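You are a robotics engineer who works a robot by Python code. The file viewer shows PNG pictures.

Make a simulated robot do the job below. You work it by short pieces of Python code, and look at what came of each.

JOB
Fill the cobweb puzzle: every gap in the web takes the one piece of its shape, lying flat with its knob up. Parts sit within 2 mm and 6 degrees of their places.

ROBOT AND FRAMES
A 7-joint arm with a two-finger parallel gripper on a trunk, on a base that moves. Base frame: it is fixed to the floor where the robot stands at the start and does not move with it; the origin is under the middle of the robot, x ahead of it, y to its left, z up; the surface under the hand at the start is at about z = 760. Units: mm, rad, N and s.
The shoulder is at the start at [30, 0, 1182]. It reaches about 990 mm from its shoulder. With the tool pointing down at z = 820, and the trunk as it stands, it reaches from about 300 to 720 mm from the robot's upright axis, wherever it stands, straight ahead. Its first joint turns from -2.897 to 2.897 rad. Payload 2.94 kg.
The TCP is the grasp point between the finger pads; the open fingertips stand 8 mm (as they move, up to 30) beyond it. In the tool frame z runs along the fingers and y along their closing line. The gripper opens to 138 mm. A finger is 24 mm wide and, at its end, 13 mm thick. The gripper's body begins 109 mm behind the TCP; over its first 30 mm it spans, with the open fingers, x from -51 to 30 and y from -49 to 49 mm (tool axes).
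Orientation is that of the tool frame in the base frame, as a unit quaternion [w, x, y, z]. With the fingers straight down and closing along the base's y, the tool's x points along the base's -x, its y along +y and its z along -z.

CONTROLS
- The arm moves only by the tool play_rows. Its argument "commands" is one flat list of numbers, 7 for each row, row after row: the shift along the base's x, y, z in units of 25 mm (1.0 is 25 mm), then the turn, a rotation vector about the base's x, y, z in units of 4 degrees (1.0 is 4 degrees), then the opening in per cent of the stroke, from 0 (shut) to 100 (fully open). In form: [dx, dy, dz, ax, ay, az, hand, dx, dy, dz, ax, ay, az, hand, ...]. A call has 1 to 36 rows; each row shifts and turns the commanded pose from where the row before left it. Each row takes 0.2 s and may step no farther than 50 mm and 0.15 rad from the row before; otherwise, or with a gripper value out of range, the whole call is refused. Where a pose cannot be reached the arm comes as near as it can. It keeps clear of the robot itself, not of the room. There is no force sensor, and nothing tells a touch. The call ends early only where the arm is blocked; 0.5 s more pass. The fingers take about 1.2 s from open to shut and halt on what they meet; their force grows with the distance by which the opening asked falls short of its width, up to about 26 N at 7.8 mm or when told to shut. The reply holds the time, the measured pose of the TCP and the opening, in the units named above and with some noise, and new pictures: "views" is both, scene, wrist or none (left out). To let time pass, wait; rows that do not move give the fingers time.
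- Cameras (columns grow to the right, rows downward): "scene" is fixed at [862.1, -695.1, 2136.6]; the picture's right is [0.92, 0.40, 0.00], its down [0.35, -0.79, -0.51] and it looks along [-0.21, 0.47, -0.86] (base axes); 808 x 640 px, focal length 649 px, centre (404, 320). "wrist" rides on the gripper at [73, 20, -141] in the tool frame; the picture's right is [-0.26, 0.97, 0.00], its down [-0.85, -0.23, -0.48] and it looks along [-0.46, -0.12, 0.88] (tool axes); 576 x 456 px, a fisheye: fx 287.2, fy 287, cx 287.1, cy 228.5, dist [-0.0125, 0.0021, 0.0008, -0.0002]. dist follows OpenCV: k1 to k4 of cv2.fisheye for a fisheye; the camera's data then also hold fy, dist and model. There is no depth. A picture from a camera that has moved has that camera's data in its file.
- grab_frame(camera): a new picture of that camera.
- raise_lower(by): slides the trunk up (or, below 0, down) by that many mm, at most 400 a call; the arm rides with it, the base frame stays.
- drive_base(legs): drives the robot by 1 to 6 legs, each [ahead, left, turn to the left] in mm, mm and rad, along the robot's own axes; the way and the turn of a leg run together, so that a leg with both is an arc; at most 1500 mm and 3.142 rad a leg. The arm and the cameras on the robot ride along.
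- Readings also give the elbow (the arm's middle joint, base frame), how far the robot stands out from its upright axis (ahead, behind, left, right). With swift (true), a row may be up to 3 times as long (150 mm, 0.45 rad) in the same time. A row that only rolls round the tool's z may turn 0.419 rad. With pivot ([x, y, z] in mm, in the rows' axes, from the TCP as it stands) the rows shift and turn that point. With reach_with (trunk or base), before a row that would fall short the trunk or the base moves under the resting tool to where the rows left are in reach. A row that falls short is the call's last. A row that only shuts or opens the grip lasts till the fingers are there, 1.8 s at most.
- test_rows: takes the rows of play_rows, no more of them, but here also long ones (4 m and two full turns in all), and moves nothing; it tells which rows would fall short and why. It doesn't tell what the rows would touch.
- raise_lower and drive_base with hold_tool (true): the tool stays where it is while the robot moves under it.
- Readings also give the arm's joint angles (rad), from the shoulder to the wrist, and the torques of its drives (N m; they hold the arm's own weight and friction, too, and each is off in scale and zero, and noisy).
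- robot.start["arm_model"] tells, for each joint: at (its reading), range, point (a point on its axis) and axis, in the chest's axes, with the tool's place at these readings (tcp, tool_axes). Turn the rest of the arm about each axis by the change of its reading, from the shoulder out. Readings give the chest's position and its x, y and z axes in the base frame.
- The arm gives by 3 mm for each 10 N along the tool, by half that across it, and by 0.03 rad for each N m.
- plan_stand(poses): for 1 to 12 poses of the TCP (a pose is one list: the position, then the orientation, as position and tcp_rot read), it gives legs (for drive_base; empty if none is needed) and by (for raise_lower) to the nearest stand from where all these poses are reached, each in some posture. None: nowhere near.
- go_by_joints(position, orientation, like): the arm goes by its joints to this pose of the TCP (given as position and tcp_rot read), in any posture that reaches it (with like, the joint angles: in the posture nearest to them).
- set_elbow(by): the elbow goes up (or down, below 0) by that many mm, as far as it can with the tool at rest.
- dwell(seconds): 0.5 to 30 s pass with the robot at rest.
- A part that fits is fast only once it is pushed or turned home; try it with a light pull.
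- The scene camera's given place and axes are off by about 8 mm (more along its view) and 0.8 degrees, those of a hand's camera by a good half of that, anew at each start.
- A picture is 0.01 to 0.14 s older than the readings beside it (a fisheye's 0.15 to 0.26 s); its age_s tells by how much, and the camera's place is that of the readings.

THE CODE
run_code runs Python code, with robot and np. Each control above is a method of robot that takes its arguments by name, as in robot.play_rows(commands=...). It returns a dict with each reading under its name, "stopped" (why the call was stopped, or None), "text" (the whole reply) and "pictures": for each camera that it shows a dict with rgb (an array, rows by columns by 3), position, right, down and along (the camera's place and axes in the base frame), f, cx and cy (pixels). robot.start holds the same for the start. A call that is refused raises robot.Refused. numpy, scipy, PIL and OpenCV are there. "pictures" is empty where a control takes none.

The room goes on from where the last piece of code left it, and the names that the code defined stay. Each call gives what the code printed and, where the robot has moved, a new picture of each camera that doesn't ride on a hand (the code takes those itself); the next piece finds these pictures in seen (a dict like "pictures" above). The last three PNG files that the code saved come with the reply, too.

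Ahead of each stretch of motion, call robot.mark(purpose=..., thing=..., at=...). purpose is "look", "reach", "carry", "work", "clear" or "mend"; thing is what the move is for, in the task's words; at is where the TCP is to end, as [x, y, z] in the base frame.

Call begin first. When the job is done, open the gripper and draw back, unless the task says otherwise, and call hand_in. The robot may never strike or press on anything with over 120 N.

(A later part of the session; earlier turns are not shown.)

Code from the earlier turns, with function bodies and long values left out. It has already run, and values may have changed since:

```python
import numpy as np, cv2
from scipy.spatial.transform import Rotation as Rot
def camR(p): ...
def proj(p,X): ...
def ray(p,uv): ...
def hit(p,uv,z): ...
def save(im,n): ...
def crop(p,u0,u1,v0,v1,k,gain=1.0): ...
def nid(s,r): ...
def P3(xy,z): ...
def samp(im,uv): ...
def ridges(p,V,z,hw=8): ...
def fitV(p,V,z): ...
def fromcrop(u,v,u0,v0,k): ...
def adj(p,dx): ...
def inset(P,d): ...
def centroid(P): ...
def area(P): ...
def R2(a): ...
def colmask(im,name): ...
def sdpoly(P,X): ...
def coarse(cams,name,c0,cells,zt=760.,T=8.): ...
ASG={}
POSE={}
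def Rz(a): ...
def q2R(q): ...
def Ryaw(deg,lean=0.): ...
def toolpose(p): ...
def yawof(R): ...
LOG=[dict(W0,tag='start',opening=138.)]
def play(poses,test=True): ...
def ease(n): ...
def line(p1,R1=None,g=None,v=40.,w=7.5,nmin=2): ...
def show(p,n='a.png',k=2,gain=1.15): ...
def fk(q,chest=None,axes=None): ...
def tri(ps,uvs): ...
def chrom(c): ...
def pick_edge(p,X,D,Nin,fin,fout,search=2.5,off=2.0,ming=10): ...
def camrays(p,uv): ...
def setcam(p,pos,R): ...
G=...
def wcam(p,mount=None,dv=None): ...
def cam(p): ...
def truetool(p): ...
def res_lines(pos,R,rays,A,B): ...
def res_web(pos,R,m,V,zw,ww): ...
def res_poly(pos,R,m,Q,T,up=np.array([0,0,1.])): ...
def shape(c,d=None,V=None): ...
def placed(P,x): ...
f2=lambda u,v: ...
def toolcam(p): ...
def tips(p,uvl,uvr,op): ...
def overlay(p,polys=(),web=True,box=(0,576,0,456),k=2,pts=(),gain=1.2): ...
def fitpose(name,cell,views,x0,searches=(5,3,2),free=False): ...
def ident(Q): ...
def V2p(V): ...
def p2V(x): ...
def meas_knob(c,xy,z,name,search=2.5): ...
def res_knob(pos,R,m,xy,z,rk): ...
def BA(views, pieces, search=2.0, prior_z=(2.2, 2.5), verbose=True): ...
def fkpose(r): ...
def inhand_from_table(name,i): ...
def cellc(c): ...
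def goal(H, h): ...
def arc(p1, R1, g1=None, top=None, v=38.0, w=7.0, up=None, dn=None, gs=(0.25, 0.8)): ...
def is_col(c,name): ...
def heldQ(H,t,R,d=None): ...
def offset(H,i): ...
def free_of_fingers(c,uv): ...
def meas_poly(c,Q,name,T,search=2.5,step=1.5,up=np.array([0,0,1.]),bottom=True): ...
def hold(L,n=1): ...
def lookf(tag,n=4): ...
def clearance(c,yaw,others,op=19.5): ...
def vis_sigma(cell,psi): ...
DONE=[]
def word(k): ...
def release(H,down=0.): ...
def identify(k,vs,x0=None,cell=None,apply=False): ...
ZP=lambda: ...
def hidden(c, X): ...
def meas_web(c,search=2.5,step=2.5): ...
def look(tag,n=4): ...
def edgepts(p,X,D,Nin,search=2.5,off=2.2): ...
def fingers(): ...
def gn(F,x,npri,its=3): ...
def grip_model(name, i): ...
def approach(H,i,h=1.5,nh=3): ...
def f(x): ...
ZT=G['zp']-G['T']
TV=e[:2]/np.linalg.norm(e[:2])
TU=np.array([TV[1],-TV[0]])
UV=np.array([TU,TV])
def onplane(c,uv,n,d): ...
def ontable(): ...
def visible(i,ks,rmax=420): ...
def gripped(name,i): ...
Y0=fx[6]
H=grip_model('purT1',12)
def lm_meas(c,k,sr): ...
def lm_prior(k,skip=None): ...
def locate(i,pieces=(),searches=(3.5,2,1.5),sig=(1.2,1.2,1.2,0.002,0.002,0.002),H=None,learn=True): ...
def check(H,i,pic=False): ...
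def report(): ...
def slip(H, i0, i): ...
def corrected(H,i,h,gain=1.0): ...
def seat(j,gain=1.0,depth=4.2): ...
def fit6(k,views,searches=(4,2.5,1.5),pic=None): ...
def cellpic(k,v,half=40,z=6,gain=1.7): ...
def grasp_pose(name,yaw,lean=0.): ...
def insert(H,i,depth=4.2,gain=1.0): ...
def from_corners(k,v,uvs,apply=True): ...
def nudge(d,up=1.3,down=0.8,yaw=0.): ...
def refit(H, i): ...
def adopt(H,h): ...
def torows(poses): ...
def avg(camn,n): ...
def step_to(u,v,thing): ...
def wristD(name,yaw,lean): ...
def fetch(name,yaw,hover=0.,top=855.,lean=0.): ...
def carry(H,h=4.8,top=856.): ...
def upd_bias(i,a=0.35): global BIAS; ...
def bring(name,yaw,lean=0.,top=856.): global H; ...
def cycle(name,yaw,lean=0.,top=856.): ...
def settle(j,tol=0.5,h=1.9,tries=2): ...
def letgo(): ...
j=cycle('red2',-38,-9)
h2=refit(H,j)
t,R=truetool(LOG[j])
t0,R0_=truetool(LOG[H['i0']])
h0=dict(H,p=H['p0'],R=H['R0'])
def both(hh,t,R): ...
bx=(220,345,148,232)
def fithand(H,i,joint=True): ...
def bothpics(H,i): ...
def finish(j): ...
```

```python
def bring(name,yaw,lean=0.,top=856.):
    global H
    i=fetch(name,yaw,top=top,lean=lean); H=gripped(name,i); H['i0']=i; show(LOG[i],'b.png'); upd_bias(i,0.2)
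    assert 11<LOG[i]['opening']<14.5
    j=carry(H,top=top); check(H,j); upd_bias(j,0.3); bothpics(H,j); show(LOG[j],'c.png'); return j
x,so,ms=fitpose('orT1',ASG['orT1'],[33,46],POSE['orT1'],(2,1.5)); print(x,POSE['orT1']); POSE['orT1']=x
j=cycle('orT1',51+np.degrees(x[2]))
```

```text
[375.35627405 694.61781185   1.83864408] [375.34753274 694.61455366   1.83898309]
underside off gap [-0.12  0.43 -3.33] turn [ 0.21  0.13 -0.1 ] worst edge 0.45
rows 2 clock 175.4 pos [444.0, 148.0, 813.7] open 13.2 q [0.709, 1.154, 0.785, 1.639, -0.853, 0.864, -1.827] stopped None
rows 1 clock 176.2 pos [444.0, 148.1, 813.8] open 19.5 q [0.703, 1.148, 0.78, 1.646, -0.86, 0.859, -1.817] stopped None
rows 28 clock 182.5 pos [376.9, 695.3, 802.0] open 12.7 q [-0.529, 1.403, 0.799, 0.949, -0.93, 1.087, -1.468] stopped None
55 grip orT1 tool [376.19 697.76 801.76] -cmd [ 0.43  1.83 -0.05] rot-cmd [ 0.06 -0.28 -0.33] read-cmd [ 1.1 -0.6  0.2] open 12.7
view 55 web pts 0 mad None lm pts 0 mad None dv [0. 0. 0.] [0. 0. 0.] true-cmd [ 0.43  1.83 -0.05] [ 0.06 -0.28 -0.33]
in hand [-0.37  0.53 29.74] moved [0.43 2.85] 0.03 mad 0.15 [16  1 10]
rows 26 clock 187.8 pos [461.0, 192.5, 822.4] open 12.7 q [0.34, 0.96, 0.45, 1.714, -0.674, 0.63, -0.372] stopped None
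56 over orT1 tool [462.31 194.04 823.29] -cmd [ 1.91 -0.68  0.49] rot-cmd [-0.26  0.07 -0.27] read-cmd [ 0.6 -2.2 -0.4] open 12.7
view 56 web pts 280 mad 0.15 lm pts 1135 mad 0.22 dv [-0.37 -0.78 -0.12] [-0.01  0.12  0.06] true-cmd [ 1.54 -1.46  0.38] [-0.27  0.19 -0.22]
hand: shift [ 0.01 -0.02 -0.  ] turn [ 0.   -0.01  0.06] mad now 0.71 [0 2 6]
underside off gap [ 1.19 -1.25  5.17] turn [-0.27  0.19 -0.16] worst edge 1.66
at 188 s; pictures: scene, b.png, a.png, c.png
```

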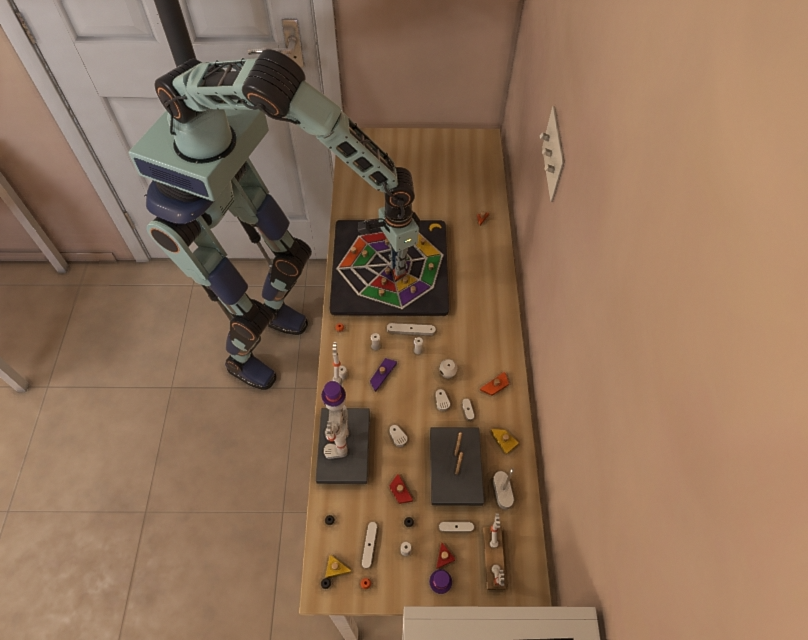

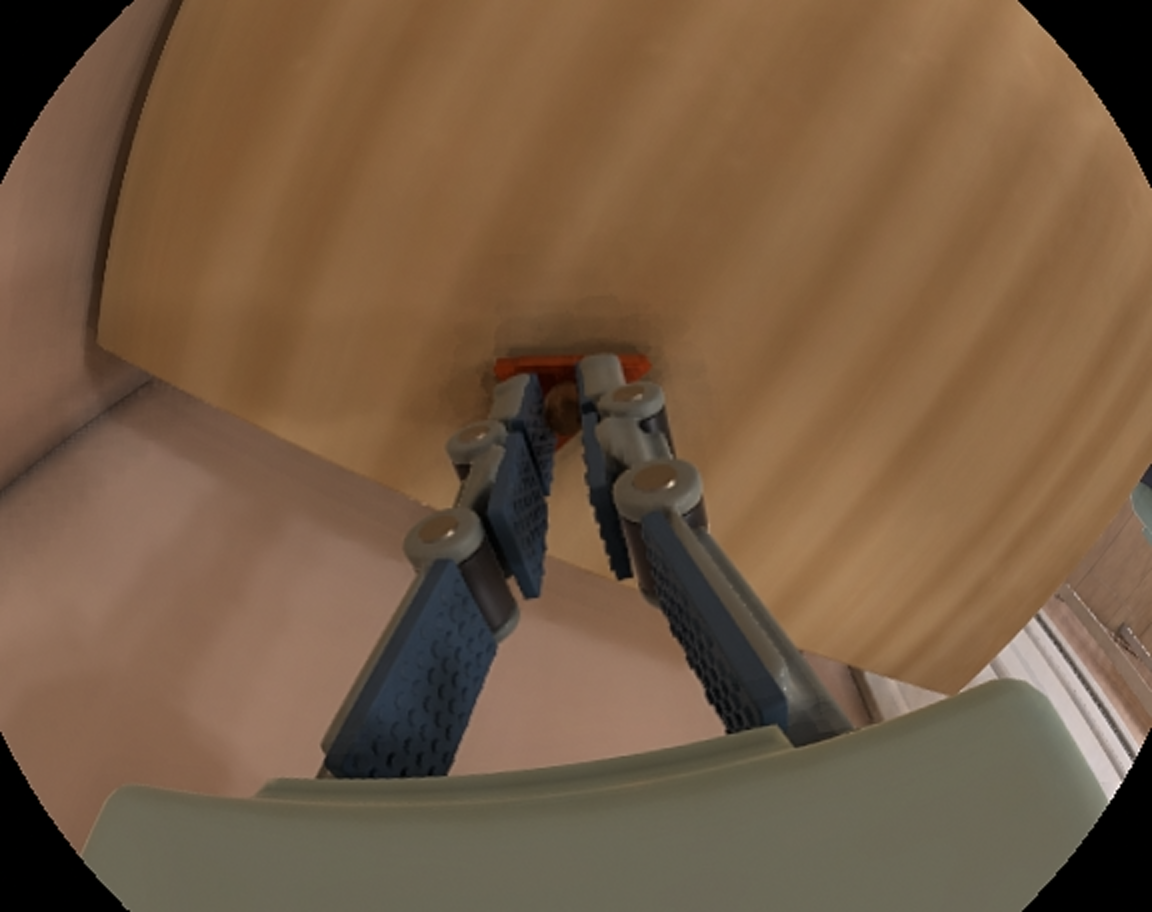

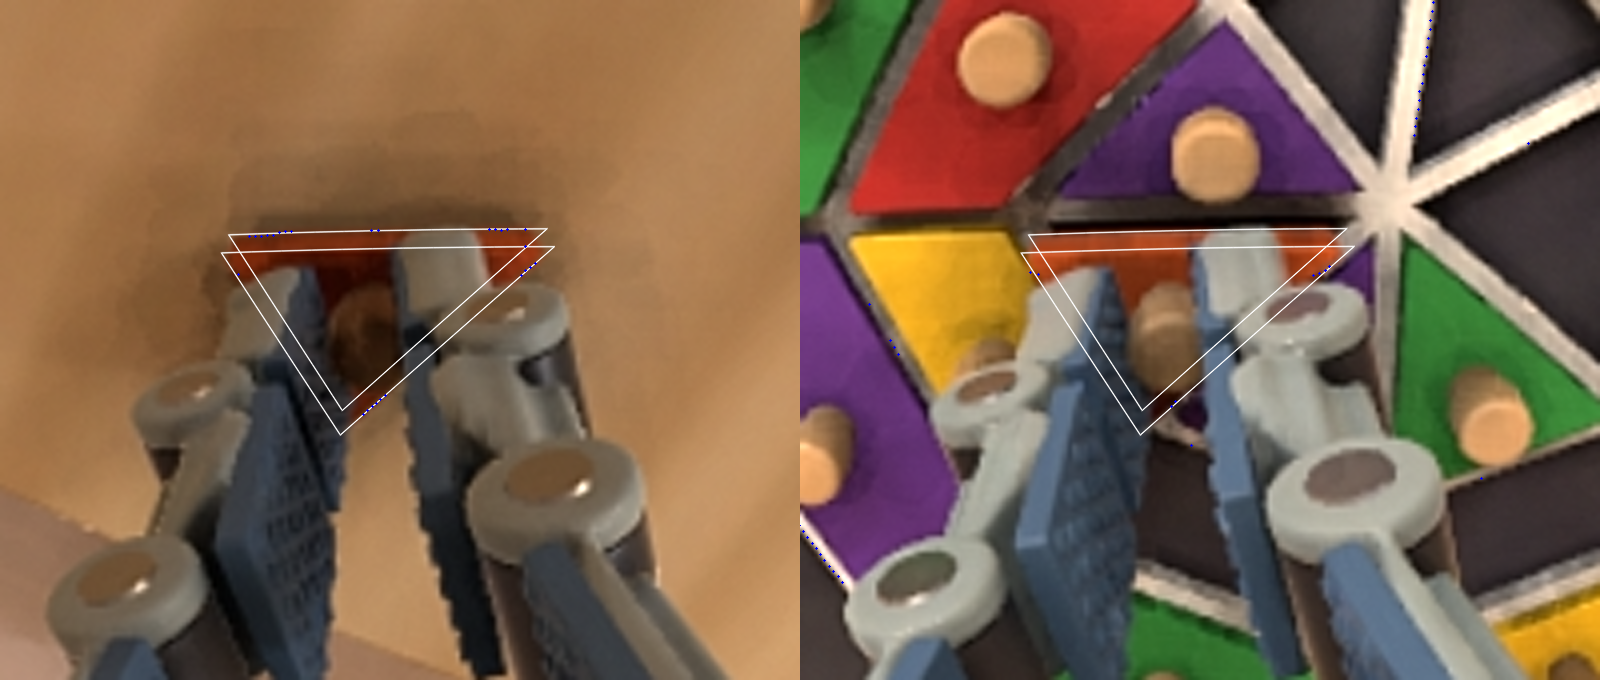

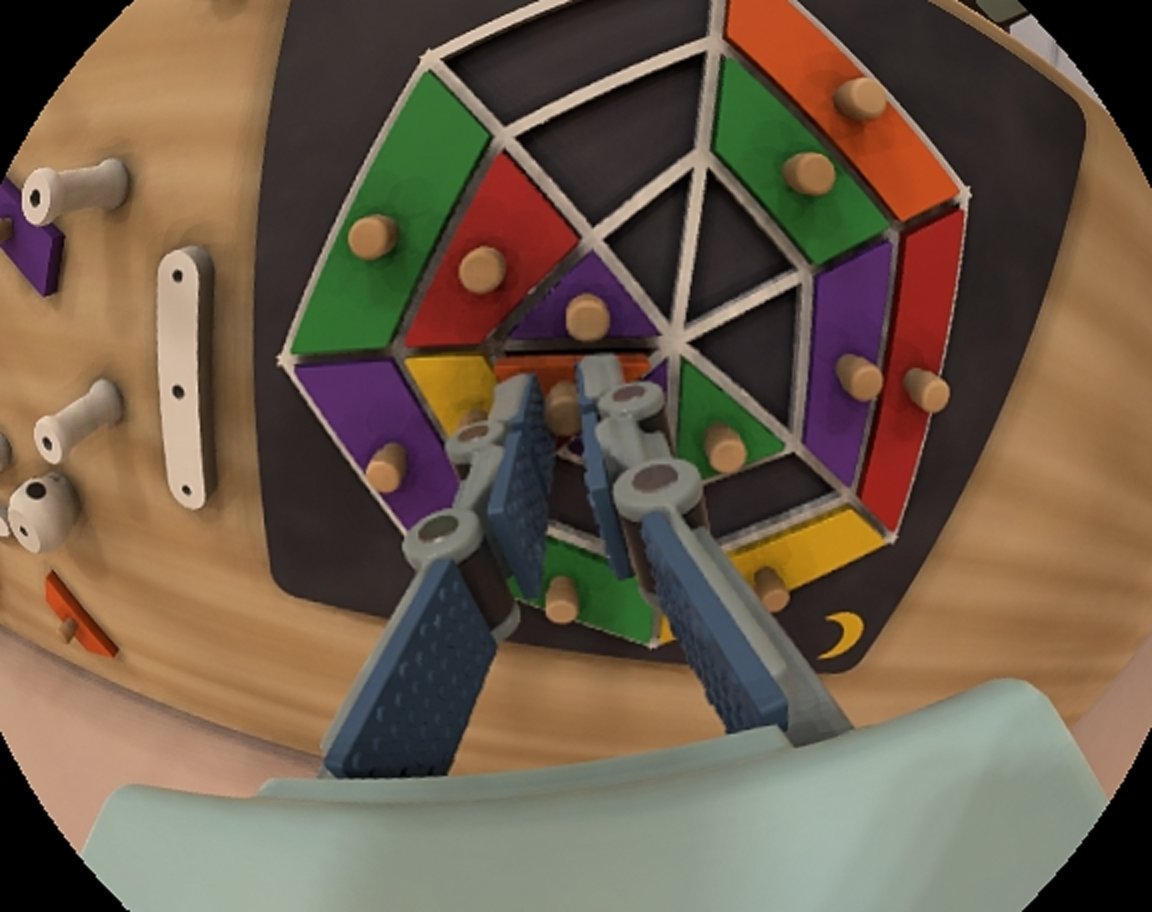

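```python
D=np.array([np.r_[i_,p['fk'][0]-truetool(p)[0],toolpose(p)[0]-truetool(p)[0],p['read'][0]-truetool(p)[0]] for i_,p in enumerate(LOG) if 'fk' in p and 'dv' in p and p['tag'][:4] in ('grip','over','low ') and i_>7 and i_!=55])
print(D[:,1:].mean(0).round(2),D[:,1:].std(0).round(2)); g_=np.array([LOG[int(a)]['tag'][:4]=='grip' for a in D[:,0]]); print(D[g_][:,[0,3,6,9]].round(1).T)
p=LOG[55]; print(p['fk'][0]-toolpose(p)[0],p['read'][0]-toolpose(p)[0])
t,R=truetool(LOG[j]); t0,R0_=truetool(LOG[55]); bx=(235,340,160,240)
save(np.hstack([overlay(LOG[55],both(H,t0,R0_),web=False,box=bx,k=7,gain=2.4),overlay(LOG[j],both(H,t,R),web=False,box=bx,k=7,gain=1.7)]),'a.png')
```

```text
[-0.05  0.36 -0.55 -0.04  0.18  0.16 -0.11  0.15 -0.37] [0.9  0.71 0.6  0.63 0.64 0.53 0.93 0.66 0.72]
[[ 8.  12.  15.  18.  21.  24.  27.  30.  33.  42.  46.  51. ]
 [ 0.2 -0.2 -0.   0.3 -0.7 -0.9 -0.3 -0.6 -1.6 -0.8 -1.2 -0. ]
 [-0.2  0.2 -0.4  0.1  0.6 -0.   0.5 -0.4  0.1  0.8  0.4  0.1]
 [-1.  -0.4 -0.3  0.4  0.6 -0.6 -1.5  0.  -1.5 -2.2  0.8 -0. ]]
[ 1.46447947 -1.88362474  0.08598238] [ 0.7090342  -2.46248504  0.23558279]
at 188 s; pictures: a.png
```

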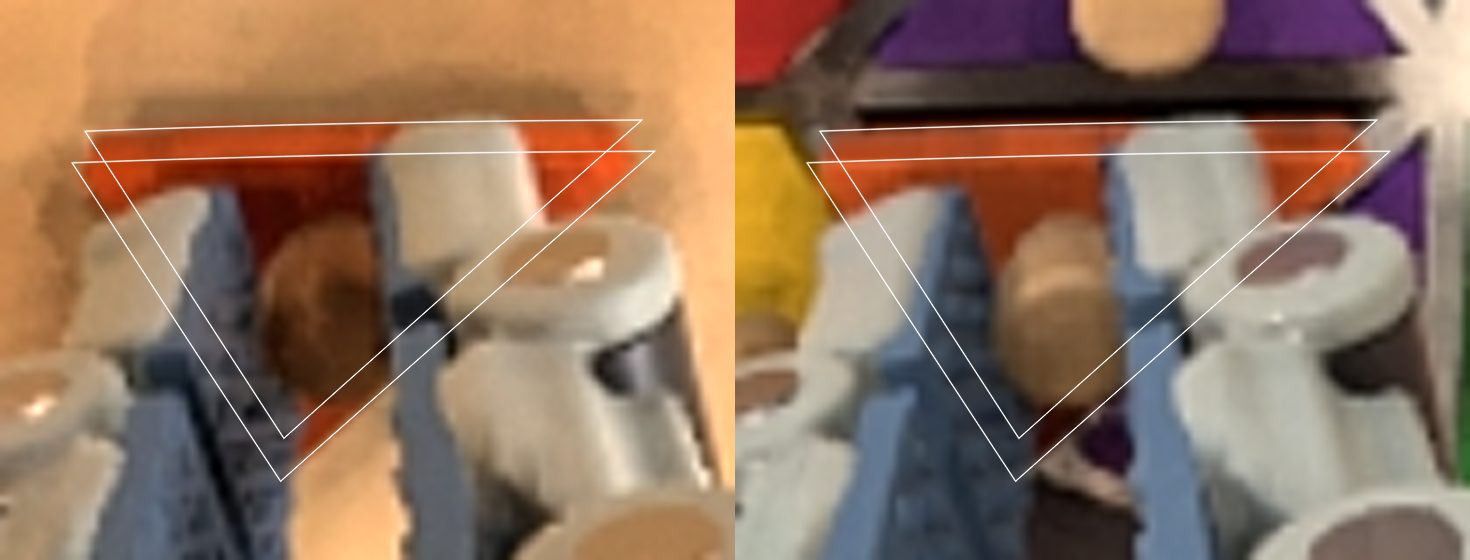

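```python
i=finish(j)
```

```text
underside off gap [ 1.19 -1.25  5.17] turn [-0.27  0.19 -0.16] worst edge 1.66
rows 5 clock 188.9 pos [460.3, 195.9, 820.0] open 12.7 q [0.335, 0.965, 0.445, 1.717, -0.677, 0.621, -0.365] stopped None
57 low orT1 tool [459.53 195.5  819.57] -cmd [ 0.38 -0.38  0.05] rot-cmd [-0.52  0.1  -0.3 ] read-cmd [1.2 0.  0.5] open 12.7
view 57 web pts 267 mad 0.11 lm pts 1150 mad 0.21 dv [ 0.66 -0.19 -0.1 ] [0.07 0.09 0.01] true-cmd [ 1.04 -0.57 -0.05] [-0.45  0.19 -0.29]
hand: shift [ 0.01 -0.01 -0.  ] turn [ 0.   -0.01  0.03] mad now 0.54 [0 1 4]
underside off gap [-0.5   0.79  1.47] turn [-0.32  0.09 -0.18] worst edge 0.78
rows 5 clock 190.0 pos [459.9, 195.0, 819.1] open 12.7 q [0.346, 0.97, 0.454, 1.71, -0.672, 0.627, -0.379] stopped None
58 low orT1 tool [460.27 194.99 820.  ] -cmd [ 0.75 -0.17  0.54] rot-cmd [-0.13  0.31 -0.45] read-cmd [ 0.4 -0.2 -0.4] open 12.7
view 58 web pts 271 mad 0.15 lm pts 1149 mad 0.22 dv [ 0.57 -0.77 -0.33] [0.02 0.15 0.06] true-cmd [ 1.33 -0.95  0.22] [-0.11  0.46 -0.39]
hand: shift [ 0.01 -0.03 -0.  ] turn [ 0.   -0.01  0.04] mad now 0.46 [0 1 6]
underside off gap [0.01 0.01 1.68] turn [ 0.19  0.31 -0.18] worst edge 0.1
rows 5 clock 191.1 pos [461.1, 194.8, 814.1] open 12.7 q [0.342, 0.977, 0.447, 1.714, -0.677, 0.607, -0.374] stopped None
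59 in orT1 tool [460.77 195.18 814.85] -cmd [ 1.33 -0.01  1.26] rot-cmd [ 0.16  0.1  -0.53] read-cmd [ 1.7 -0.4  0.5] open 12.7
view 59 web pts 266 mad 0.11 lm pts 1156 mad 0.21 dv [ 0.36 -0.72  0.01] [-0.02  0.13  0.07] true-cmd [ 1.68 -0.73  1.27] [ 0.14  0.23 -0.46]
hand: shift [ 0.02 -0.   -0.  ] turn [ 0.   -0.01  0.06] mad now 0.39 [0 1 6]
underside off gap [ 0.56  0.39 -3.14] turn [ 0.34 -0.07 -0.13] worst edge 0.55
[-0.31, -15.17, 3.57, -5.31, 0.18, -0.16, 0.05] [-0.48, -14.79, 3.45, -5.61, 0.11, 0.1, 0.0]
at 191 s; pictures: scene, a.png
```

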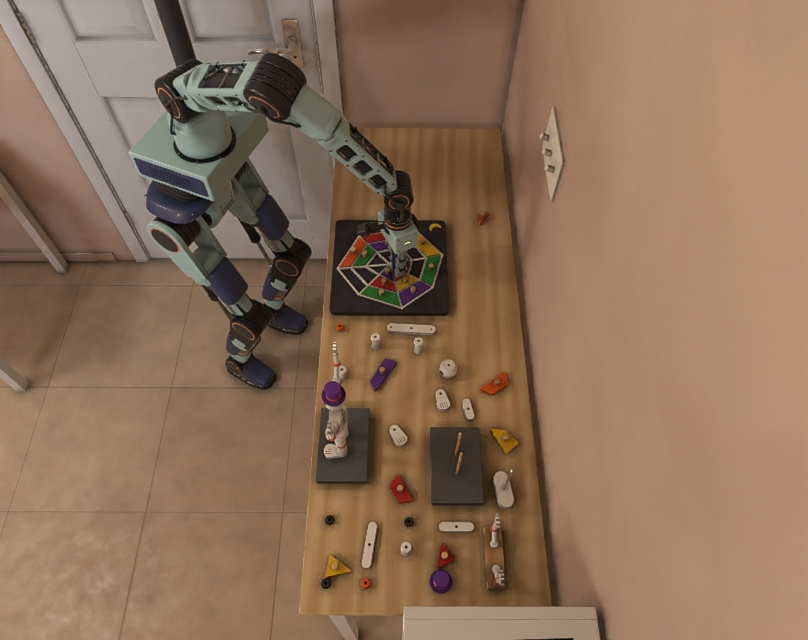

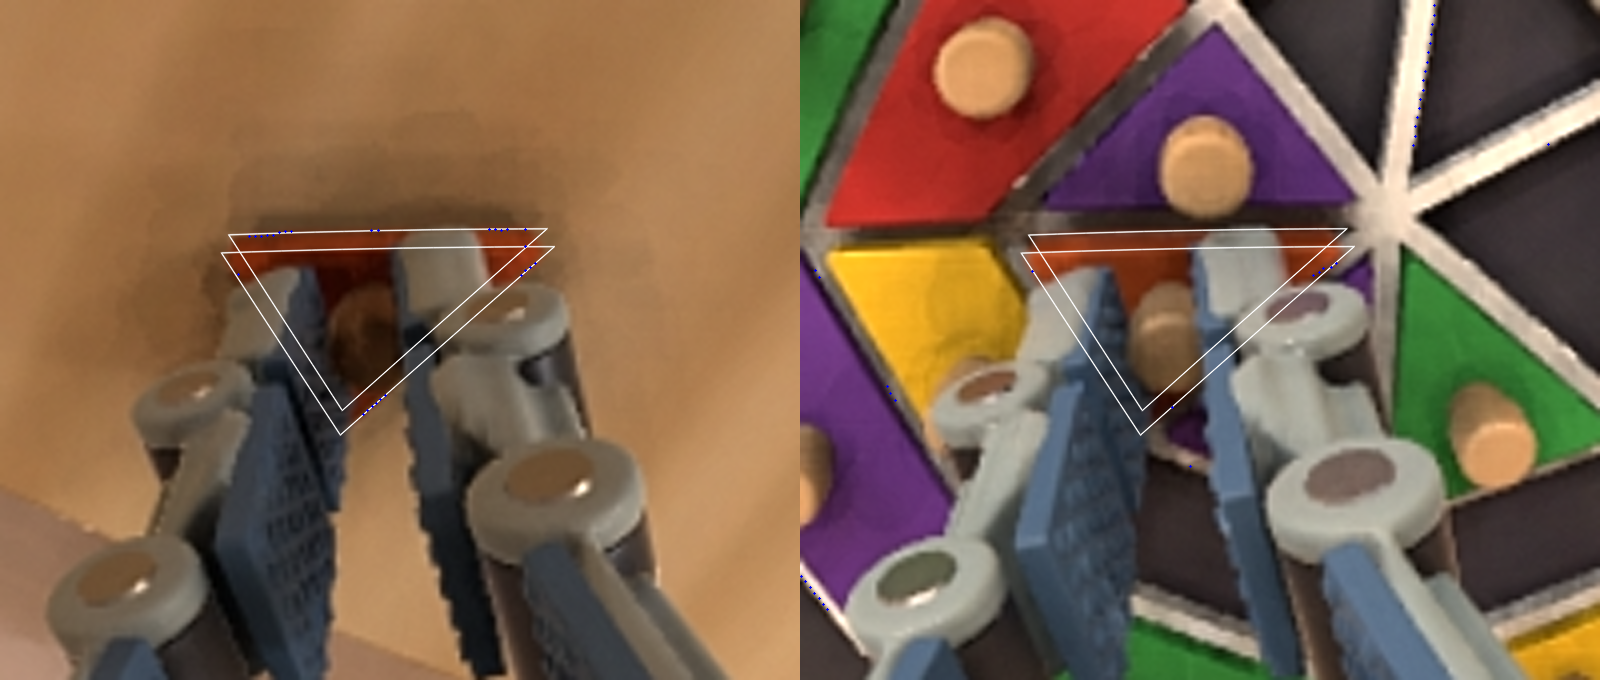

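```python
def settle(j,tol=0.5,h=2.0,tries=2):
    e,rv,w=offset(H,j)
    for n in range(tries):
        if w<tol: break
        tp,tR=corrected(H,j,h,np.array([0.72,0.92]) if n==0 else 0.75); play(hold(line(tp,tR),3),False); j=lookf('low '+H['name']); e,rv,w=check(H,j); h=1.4
        tol=0.65
    return j,w
x,so,ms=fitpose('orT2',ASG['orT2'],[30,42],POSE['orT2'],(2,1.5)); print(x,POSE['orT2']); POSE['orT2']=x
j=cycle('orT2',39,-5)
```

```text
[594.50286894 470.54557518  -2.27219941] [594.32715916 470.15476096  -2.26557669]
underside off gap [ 0.56  0.39 -3.14] turn [ 0.34 -0.07 -0.13] worst edge 0.55
rows 2 clock 191.6 pos [460.3, 194.5, 813.1] open 12.7 q [0.342, 0.981, 0.445, 1.712, -0.679, 0.604, -0.374] stopped None
rows 1 clock 192.2 pos [460.8, 196.1, 812.7] open 19.5 q [0.34, 0.979, 0.443, 1.714, -0.679, 0.602, -0.37] stopped None
rows 20 clock 196.9 pos [591.7, 469.0, 802.9] open 13.2 q [-0.215, 1.384, 0.466, 0.785, -0.52, 0.977, -0.091] stopped None
60 grip orT2 tool [591.38 468.7  802.23] -cmd [-1.14 -0.77 -0.52] rot-cmd [-0.02  0.17 -0.2 ] read-cmd [-0.8 -0.5  0.1] open 13.2
view 60 web pts 10 mad 0.14 lm pts 0 mad None dv [0.47 0.07 0.02] [-0.   -0.    0.02] true-cmd [-0.67 -0.71 -0.5 ] [-0.02  0.17 -0.18]
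in hand [-0.86  0.55 30.42] moved [-0.35  0.83] 0.16 mad 0.07 [ 0  0 29]
rows 29 clock 202.8 pos [410.1, 189.9, 821.6] open 13.2 q [0.66, 1.1, 0.838, 1.824, -1.066, 0.853, -2.182] stopped None
61 over orT2 tool [411.01 191.42 822.63] -cmd [ 1.35  0.55 -0.65] rot-cmd [ 0.06 -0.25 -0.4 ] read-cmd [ 0.4 -1.  -1.7] open 13.2
view 61 web pts 339 mad 0.18 lm pts 1190 mad 0.23 dv [-0.24 -0.37  0.27] [-0.17  0.05  0.01] true-cmd [ 1.11  0.18 -0.39] [-0.11 -0.2  -0.39]
hand: shift [-0.  0.  0.] turn [0. 0. 0.] mad now None []
underside off gap [0.87 0.85 4.4 ] turn [-0.11 -0.2  -0.39] worst edge 0.77
at 203 s; pictures: scene, b.png, a.png, c.png
```

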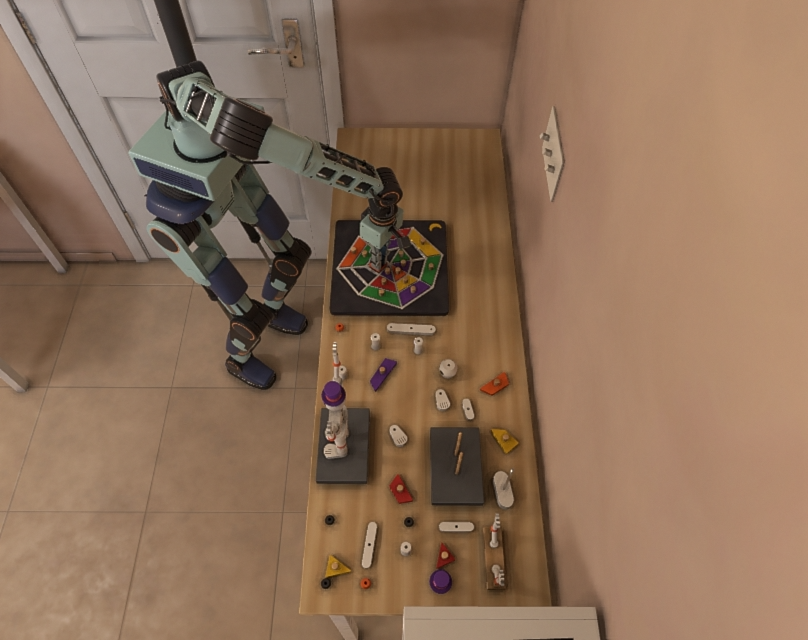

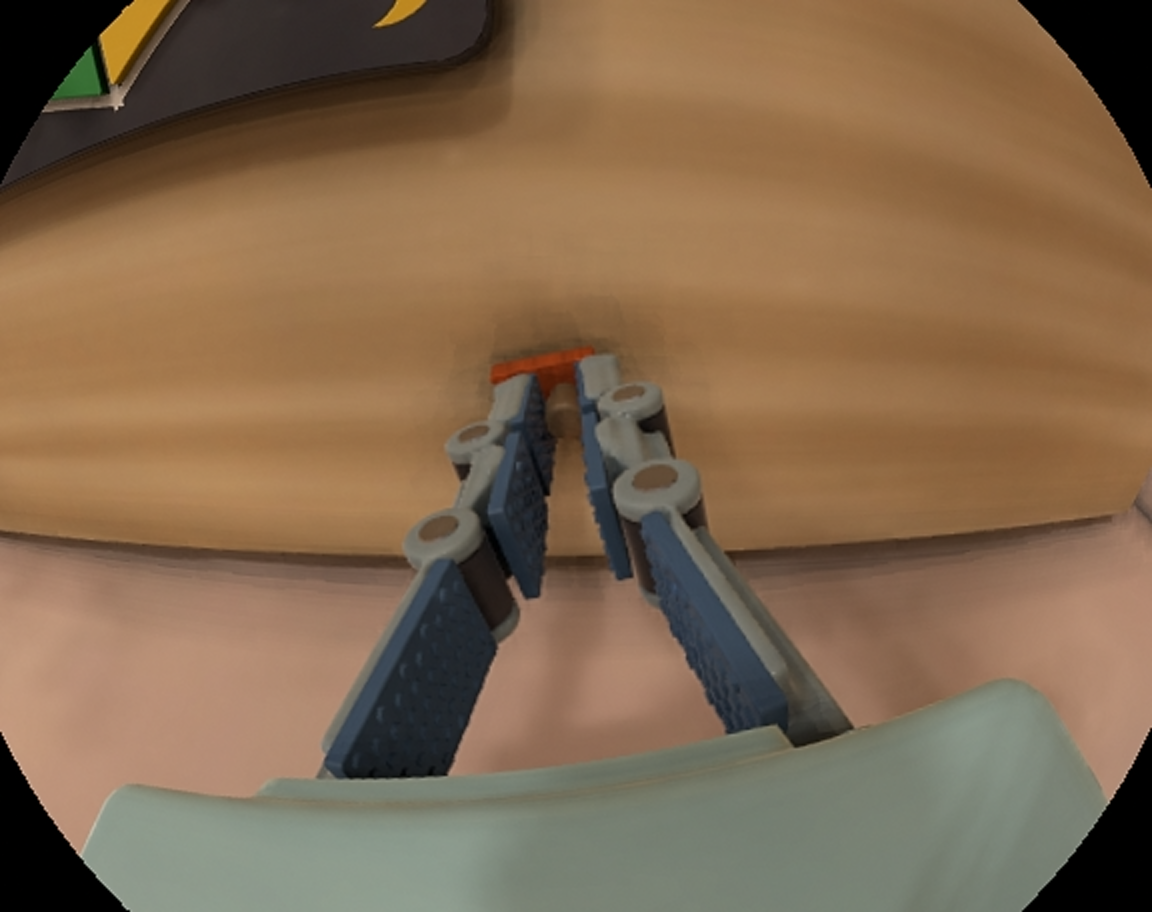

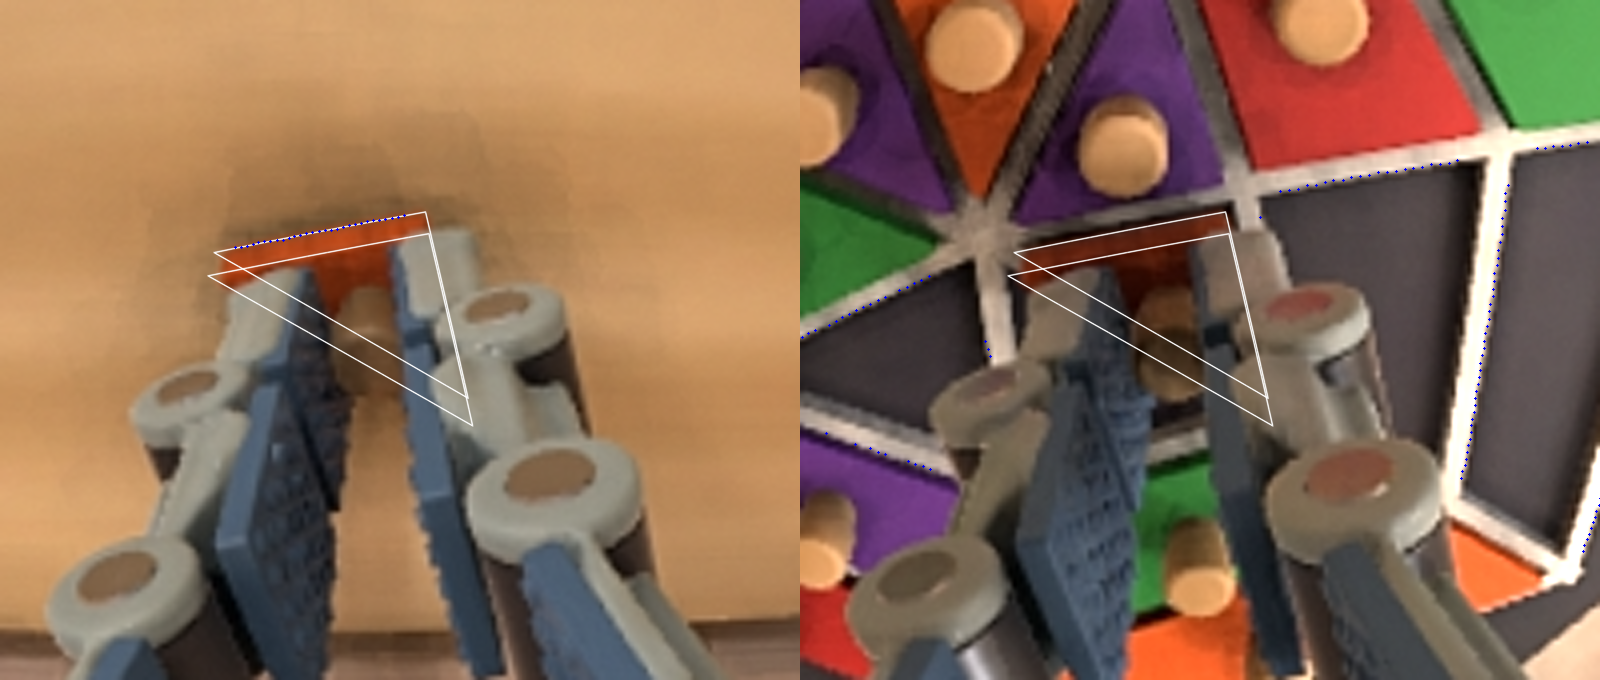

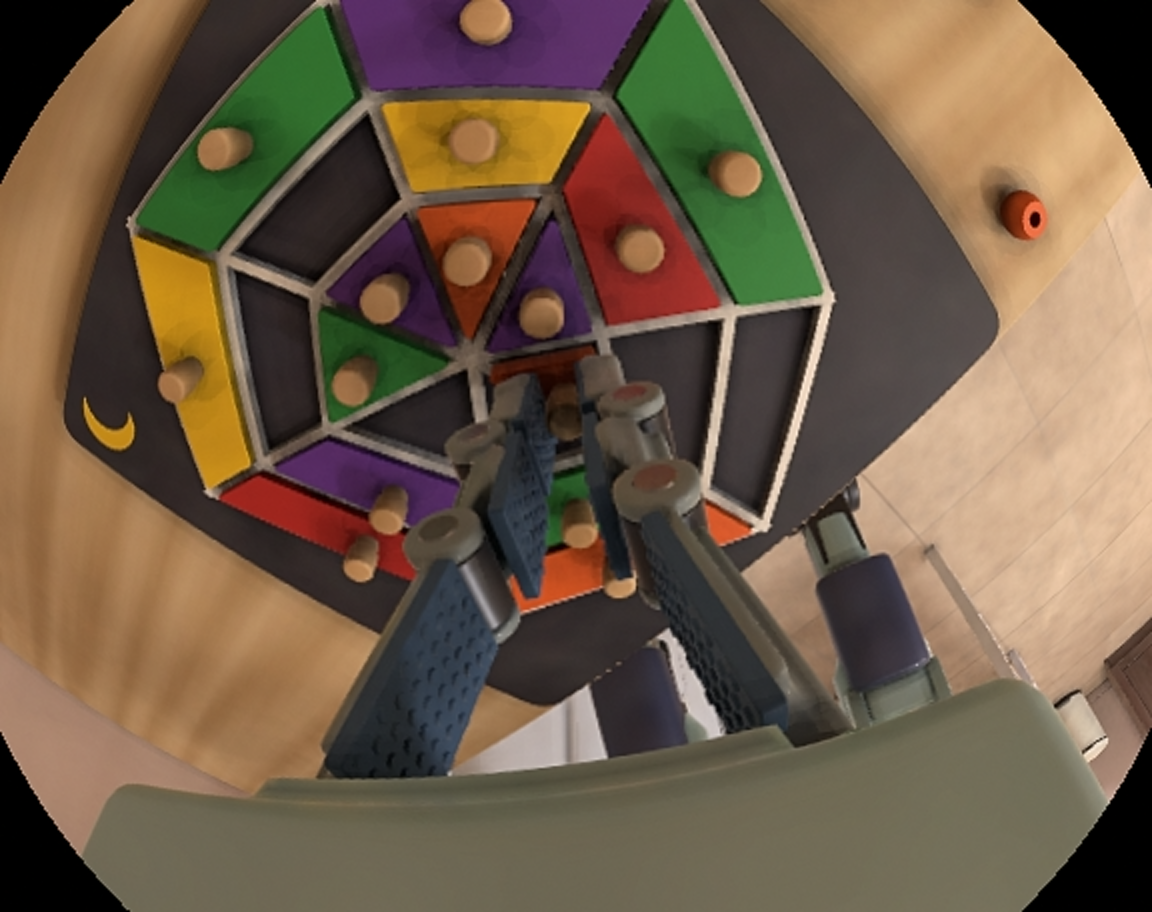

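```python
i=finish(j)
```

```text
underside off gap [0.87 0.85 4.4 ] turn [-0.11 -0.2  -0.39] worst edge 0.77
rows 5 clock 203.9 pos [409.9, 188.7, 820.0] open 13.2 q [0.66, 1.103, 0.836, 1.824, -1.072, 0.852, -2.19] stopped None
62 low orT2 tool [409.87 189.78 822.16] -cmd [ 0.78 -0.29  1.28] rot-cmd [ 0.   -0.33 -0.19] read-cmd [ 0.8 -1.4 -0.9] open 13.2
view 62 web pts 305 mad 0.14 lm pts 1181 mad 0.22 dv [ 0.36 -0.26 -1.2 ] [-0.15  0.08 -0.02] true-cmd [ 1.14 -0.55  0.08] [-0.15 -0.24 -0.2 ]
hand: shift [-0.  0.  0.] turn [0. 0. 0.] mad now None []
underside off gap [ 0.29 -0.69  2.46] turn [-0.09 -0.15  0.05] worst edge 0.63
rows 6 clock 205.2 pos [409.5, 190.3, 813.1] open 13.2 q [0.653, 1.114, 0.826, 1.822, -1.079, 0.843, -2.183] stopped None
63 in orT2 tool [409.55 190.77 815.63] -cmd [0.62 0.27 1.41] rot-cmd [-0.03 -0.35 -0.13] read-cmd [ 0.6 -0.2 -1.1] open 13.2
view 63 web pts 308 mad 0.14 lm pts 1187 mad 0.21 dv [ 0.29 -0.22  0.17] [-0.16  0.02 -0.02] true-cmd [0.91 0.05 1.58] [-0.19 -0.33 -0.15]
hand: shift [-0.  0.  0.] turn [0. 0. 0.] mad now None []
underside off gap [-0.09  0.33 -2.7 ] turn [-0.09 -0.16  0.08] worst edge 0.37
[0.1, -13.43, 6.34, -3.58, 0.24, 0.19, 0.01] [-0.42, -13.45, 6.12, -3.67, 0.24, 0.2, 0.0]
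at 205 s; pictures: scene, a.png
```

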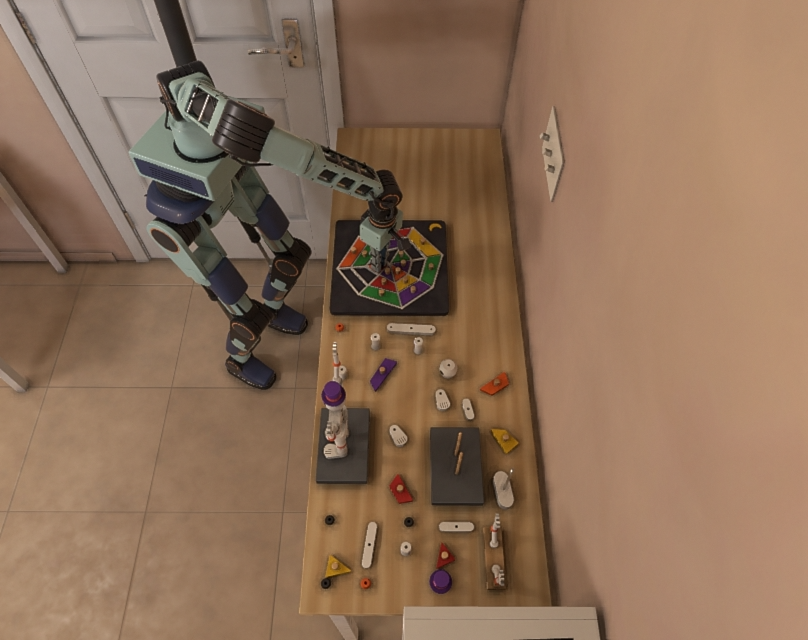

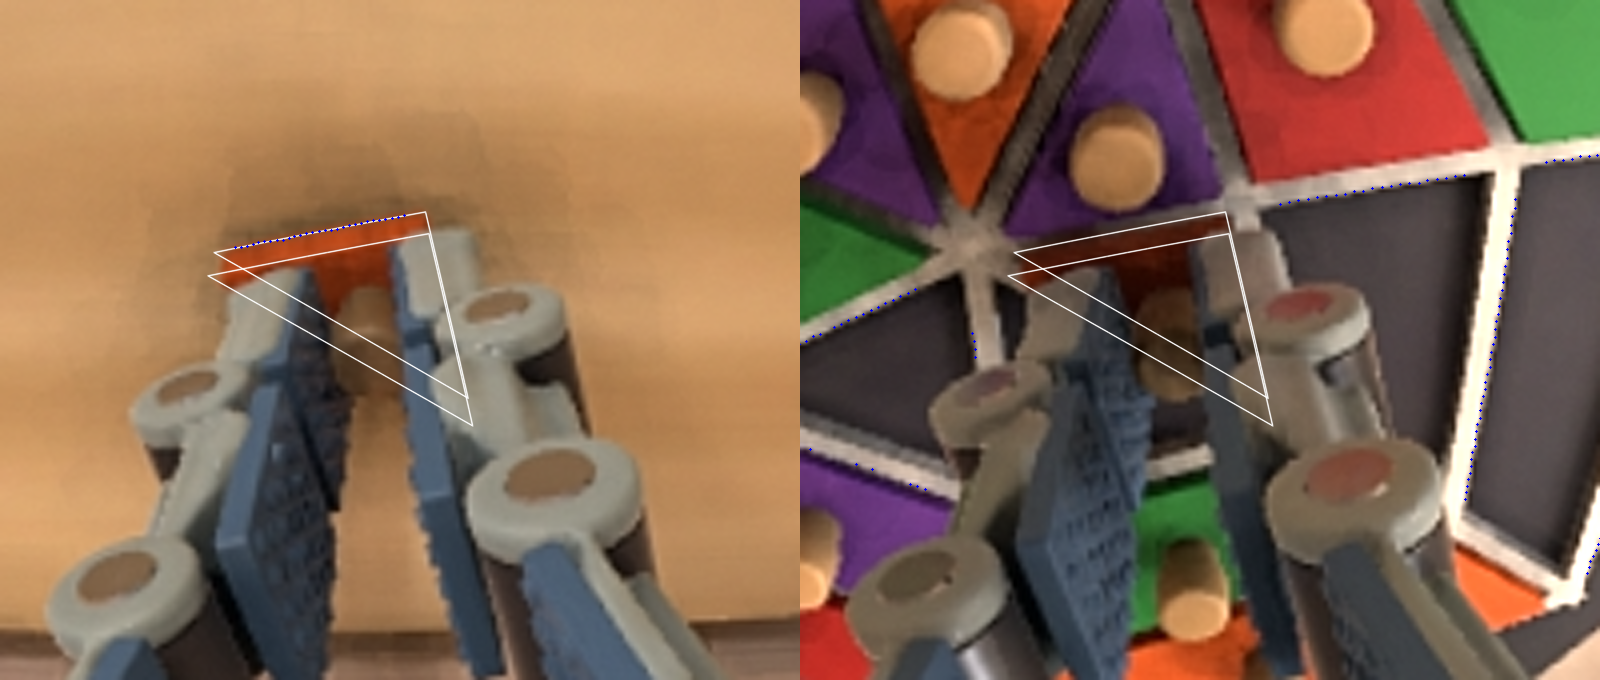

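```python
S1=avg('scene',10); Sc1=adj(S1,G['scene'])
save(crop(S1,300,390,325,495,8,1.3),'a.png')
# re-aim the first wrist picture at the figure
def aimed(p,X,fov=40,n=700):
    c=cam(p) if 'tag' in p else p; a=np.array(X,float)-c['position']; a/=np.linalg.norm(a); r=np.cross(a,[0,0,1.]); r/=np.linalg.norm(r); d=np.cross(a,r); f=n/2/np.tan(np.radians(fov/2))
    g=np.arange(n)-n/2; U,Vv=np.meshgrid(g,g); D=a+U[...,None]/f*r+Vv[...,None]/f*d; uv=proj(c,c['position']+D*100).astype(np.float32)
    im=cv2.remap(np.asarray(p['rgb'],np.float32),uv[...,0],uv[...,1],cv2.INTER_CUBIC)
    return dict(rgb=im,position=c['position'],right=r,down=d,along=a,f=f,cx=n/2,cy=n/2)
FX=np.r_[375*TU-500*TV,930]
A0=aimed(LOG[0],FX,40); A1=aimed(LOG[41],FX-[0,0,40],50)
save(np.hstack([A0['rgb'],A1['rgb']])*1.2,'b.png')
for v,p in enumerate(LOG):
    if 'dv' in p:
        u=proj(cam(p),FX); 
        if 0<u[0]<576 and 0<u[1]<400 and np.hypot(u[0]-288,u[1]-228)<320: print(v,p['tag'],u.round())
```

```text
0 start [ 85. 367.]
at 205 s; pictures: a.png, b.png
```

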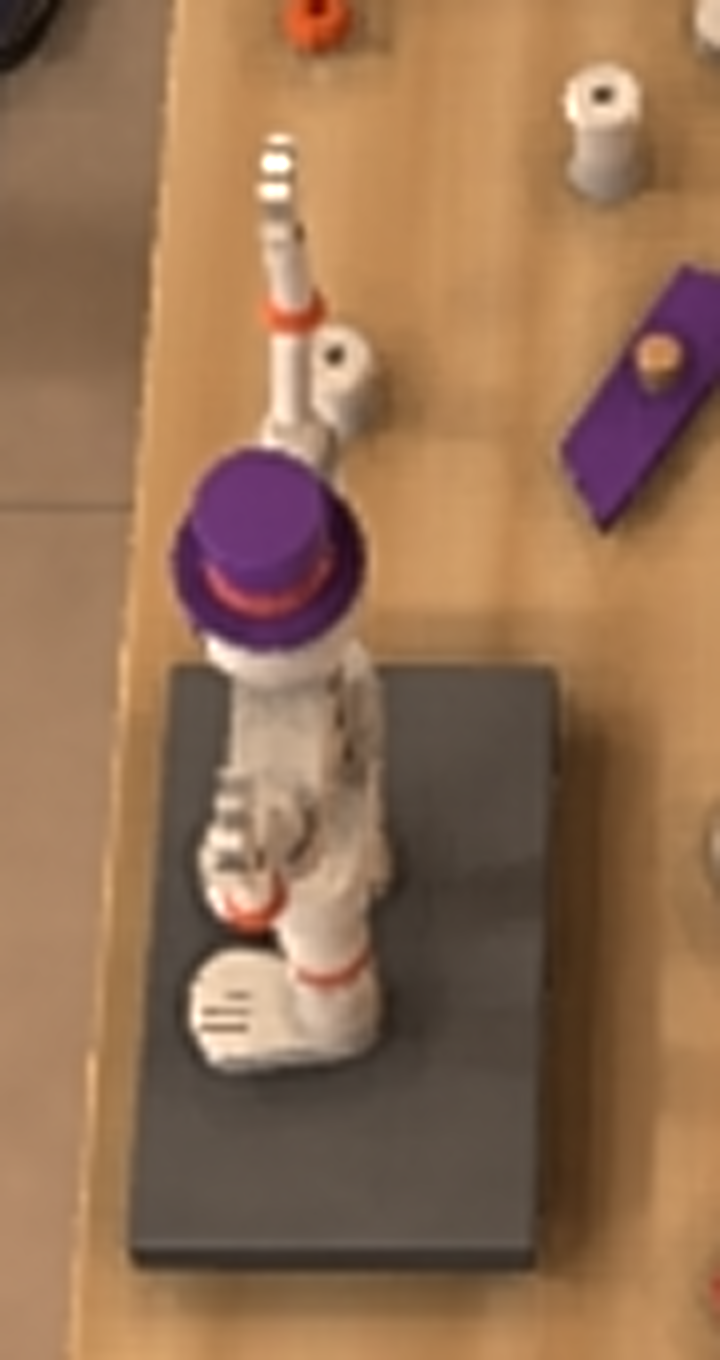

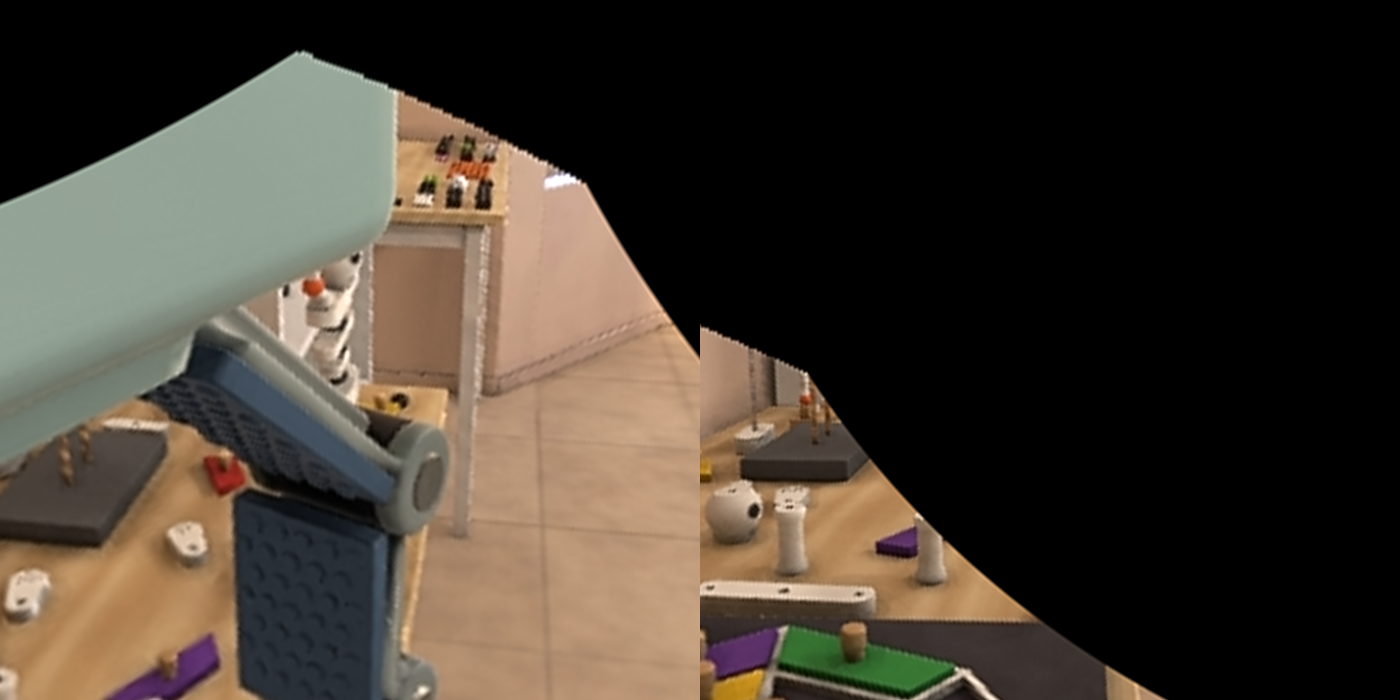

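```python
uvz=lambda X:np.r_[UV@X[:2],X[2]].round(0)
fs=lambda u,v:np.array(fromcrop(u,v,300,325,8))
X,e=tri([Sc1,A0],[fs(293,312),np.array([313,287.])]); print('elbow bead',uvz(X),e)
print('plate',[uvz(hit(Sc1,fs(*q),ZT+18)) for q in [(172,665),(555,667),(535,1250),(132,1250)]])
def vert(base_uv,top_uv,zb):
    B=hit(Sc1,np.array(base_uv,float),zb); hs=np.arange(0,450.); d=np.linalg.norm(proj(Sc1,B+hs[:,None]*[0,0,1.])-top_uv,axis=1); return uvz(B),round(zb+hs[d.argmin()]),round(d.min(),1)
print('hat',vert(fs(345,925),fs(260,510),ZT+18))
for u in (370,380,390): print(u,[onplane(Sc1,fs(*q),TU,u) for q in [(260,510),(277,135),(293,312),(252,905),(232,775)]])
fb=lambda u,v:np.array(fromcrop(u,v,280,300,3))
print('peg',vert(fb(528,462),fb(541,398),ZT+18),vert(fb(531,518),fb(544,459),ZT+18))
print('pin',vert(fb(672,570),fb(694,513),ZT+15))
print('arm1',vert(fb(642,735),fb(652,645),ZT+15),'arm2',vert(fb(649,808),fb(665,835),ZT+15))
print('hat2',vert(fb(482,847),fb(486,838),ZT+3),'bone',vert(fb(286,141),fb(286,110),ZT),vert(fb(413,153),fb(416,122),ZT),vert(fb(377,757),fb(378,741),ZT), 'skull',uvz(hit(Sc1,fb(504,207),ZT+20)))
print('cabinet',[onplane(Sc1,fb(*q),TV,v) for v in (-815,-830,-850) for q in [(372,921),(948,921)]])
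save(crop(S1,420,530,500,615,9,1.3),'a.png')
```

```text
elbow bead [ 384. -394. 1017.] [array([-0.2,  0. ]), array([-0.7,  0. ])]
plate [array([ 329., -383.,  781.]), array([ 438., -383.,  781.]), array([ 438., -553.,  781.]), array([ 330., -553.,  781.])]
hat (array([ 383., -461.,  781.]), 1045, np.float64(0.1))
370 [array([ 370., -410.,  938.]), array([ 370., -309.,  956.]), array([ 370., -328.,  893.]), array([ 370., -501.,  898.]), array([ 370., -492.,  959.])]
380 [array([ 380., -450., 1022.]), array([ 380., -357., 1039.]), array([ 380., -375.,  980.]), array([ 380., -536.,  985.]), array([ 380., -527., 1042.])]
390 [array([ 390., -491., 1107.]), array([ 390., -405., 1122.]), array([ 390., -421., 1068.]), array([ 390., -570., 1073.]), array([ 390., -561., 1125.])]
peg (array([ 632., -491.,  781.]), 905, np.float64(0.1)) (array([ 633., -533.,  781.]), 902, np.float64(0.2))
pin (array([ 732., -570.,  778.]), 899, np.float64(1.1))
arm1 (array([ 702., -684.,  778.]), 970, np.float64(11.1)) arm2 (array([ 704., -731.,  778.]), 778, np.float64(10.5))
hat2 (array([ 592., -754.,  766.]), 799, np.float64(0.5)) bone (array([ 447., -213.,  763.]), 813, np.float64(0.7)) (array([ 551., -223.,  763.]), 814, np.float64(0.5)) (array([ 522., -696.,  763.]), 811, np.float64(0.2)) skull [ 621. -283.  783.]
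cabinet [array([ 518., -815.,  877.]), array([ 863., -815.,  885.]), array([ 518., -830.,  985.]), array([ 833., -830.,  992.]), array([ 517., -850., 1129.]), array([ 794., -850., 1136.])]
at 205 s; pictures: a.png
```

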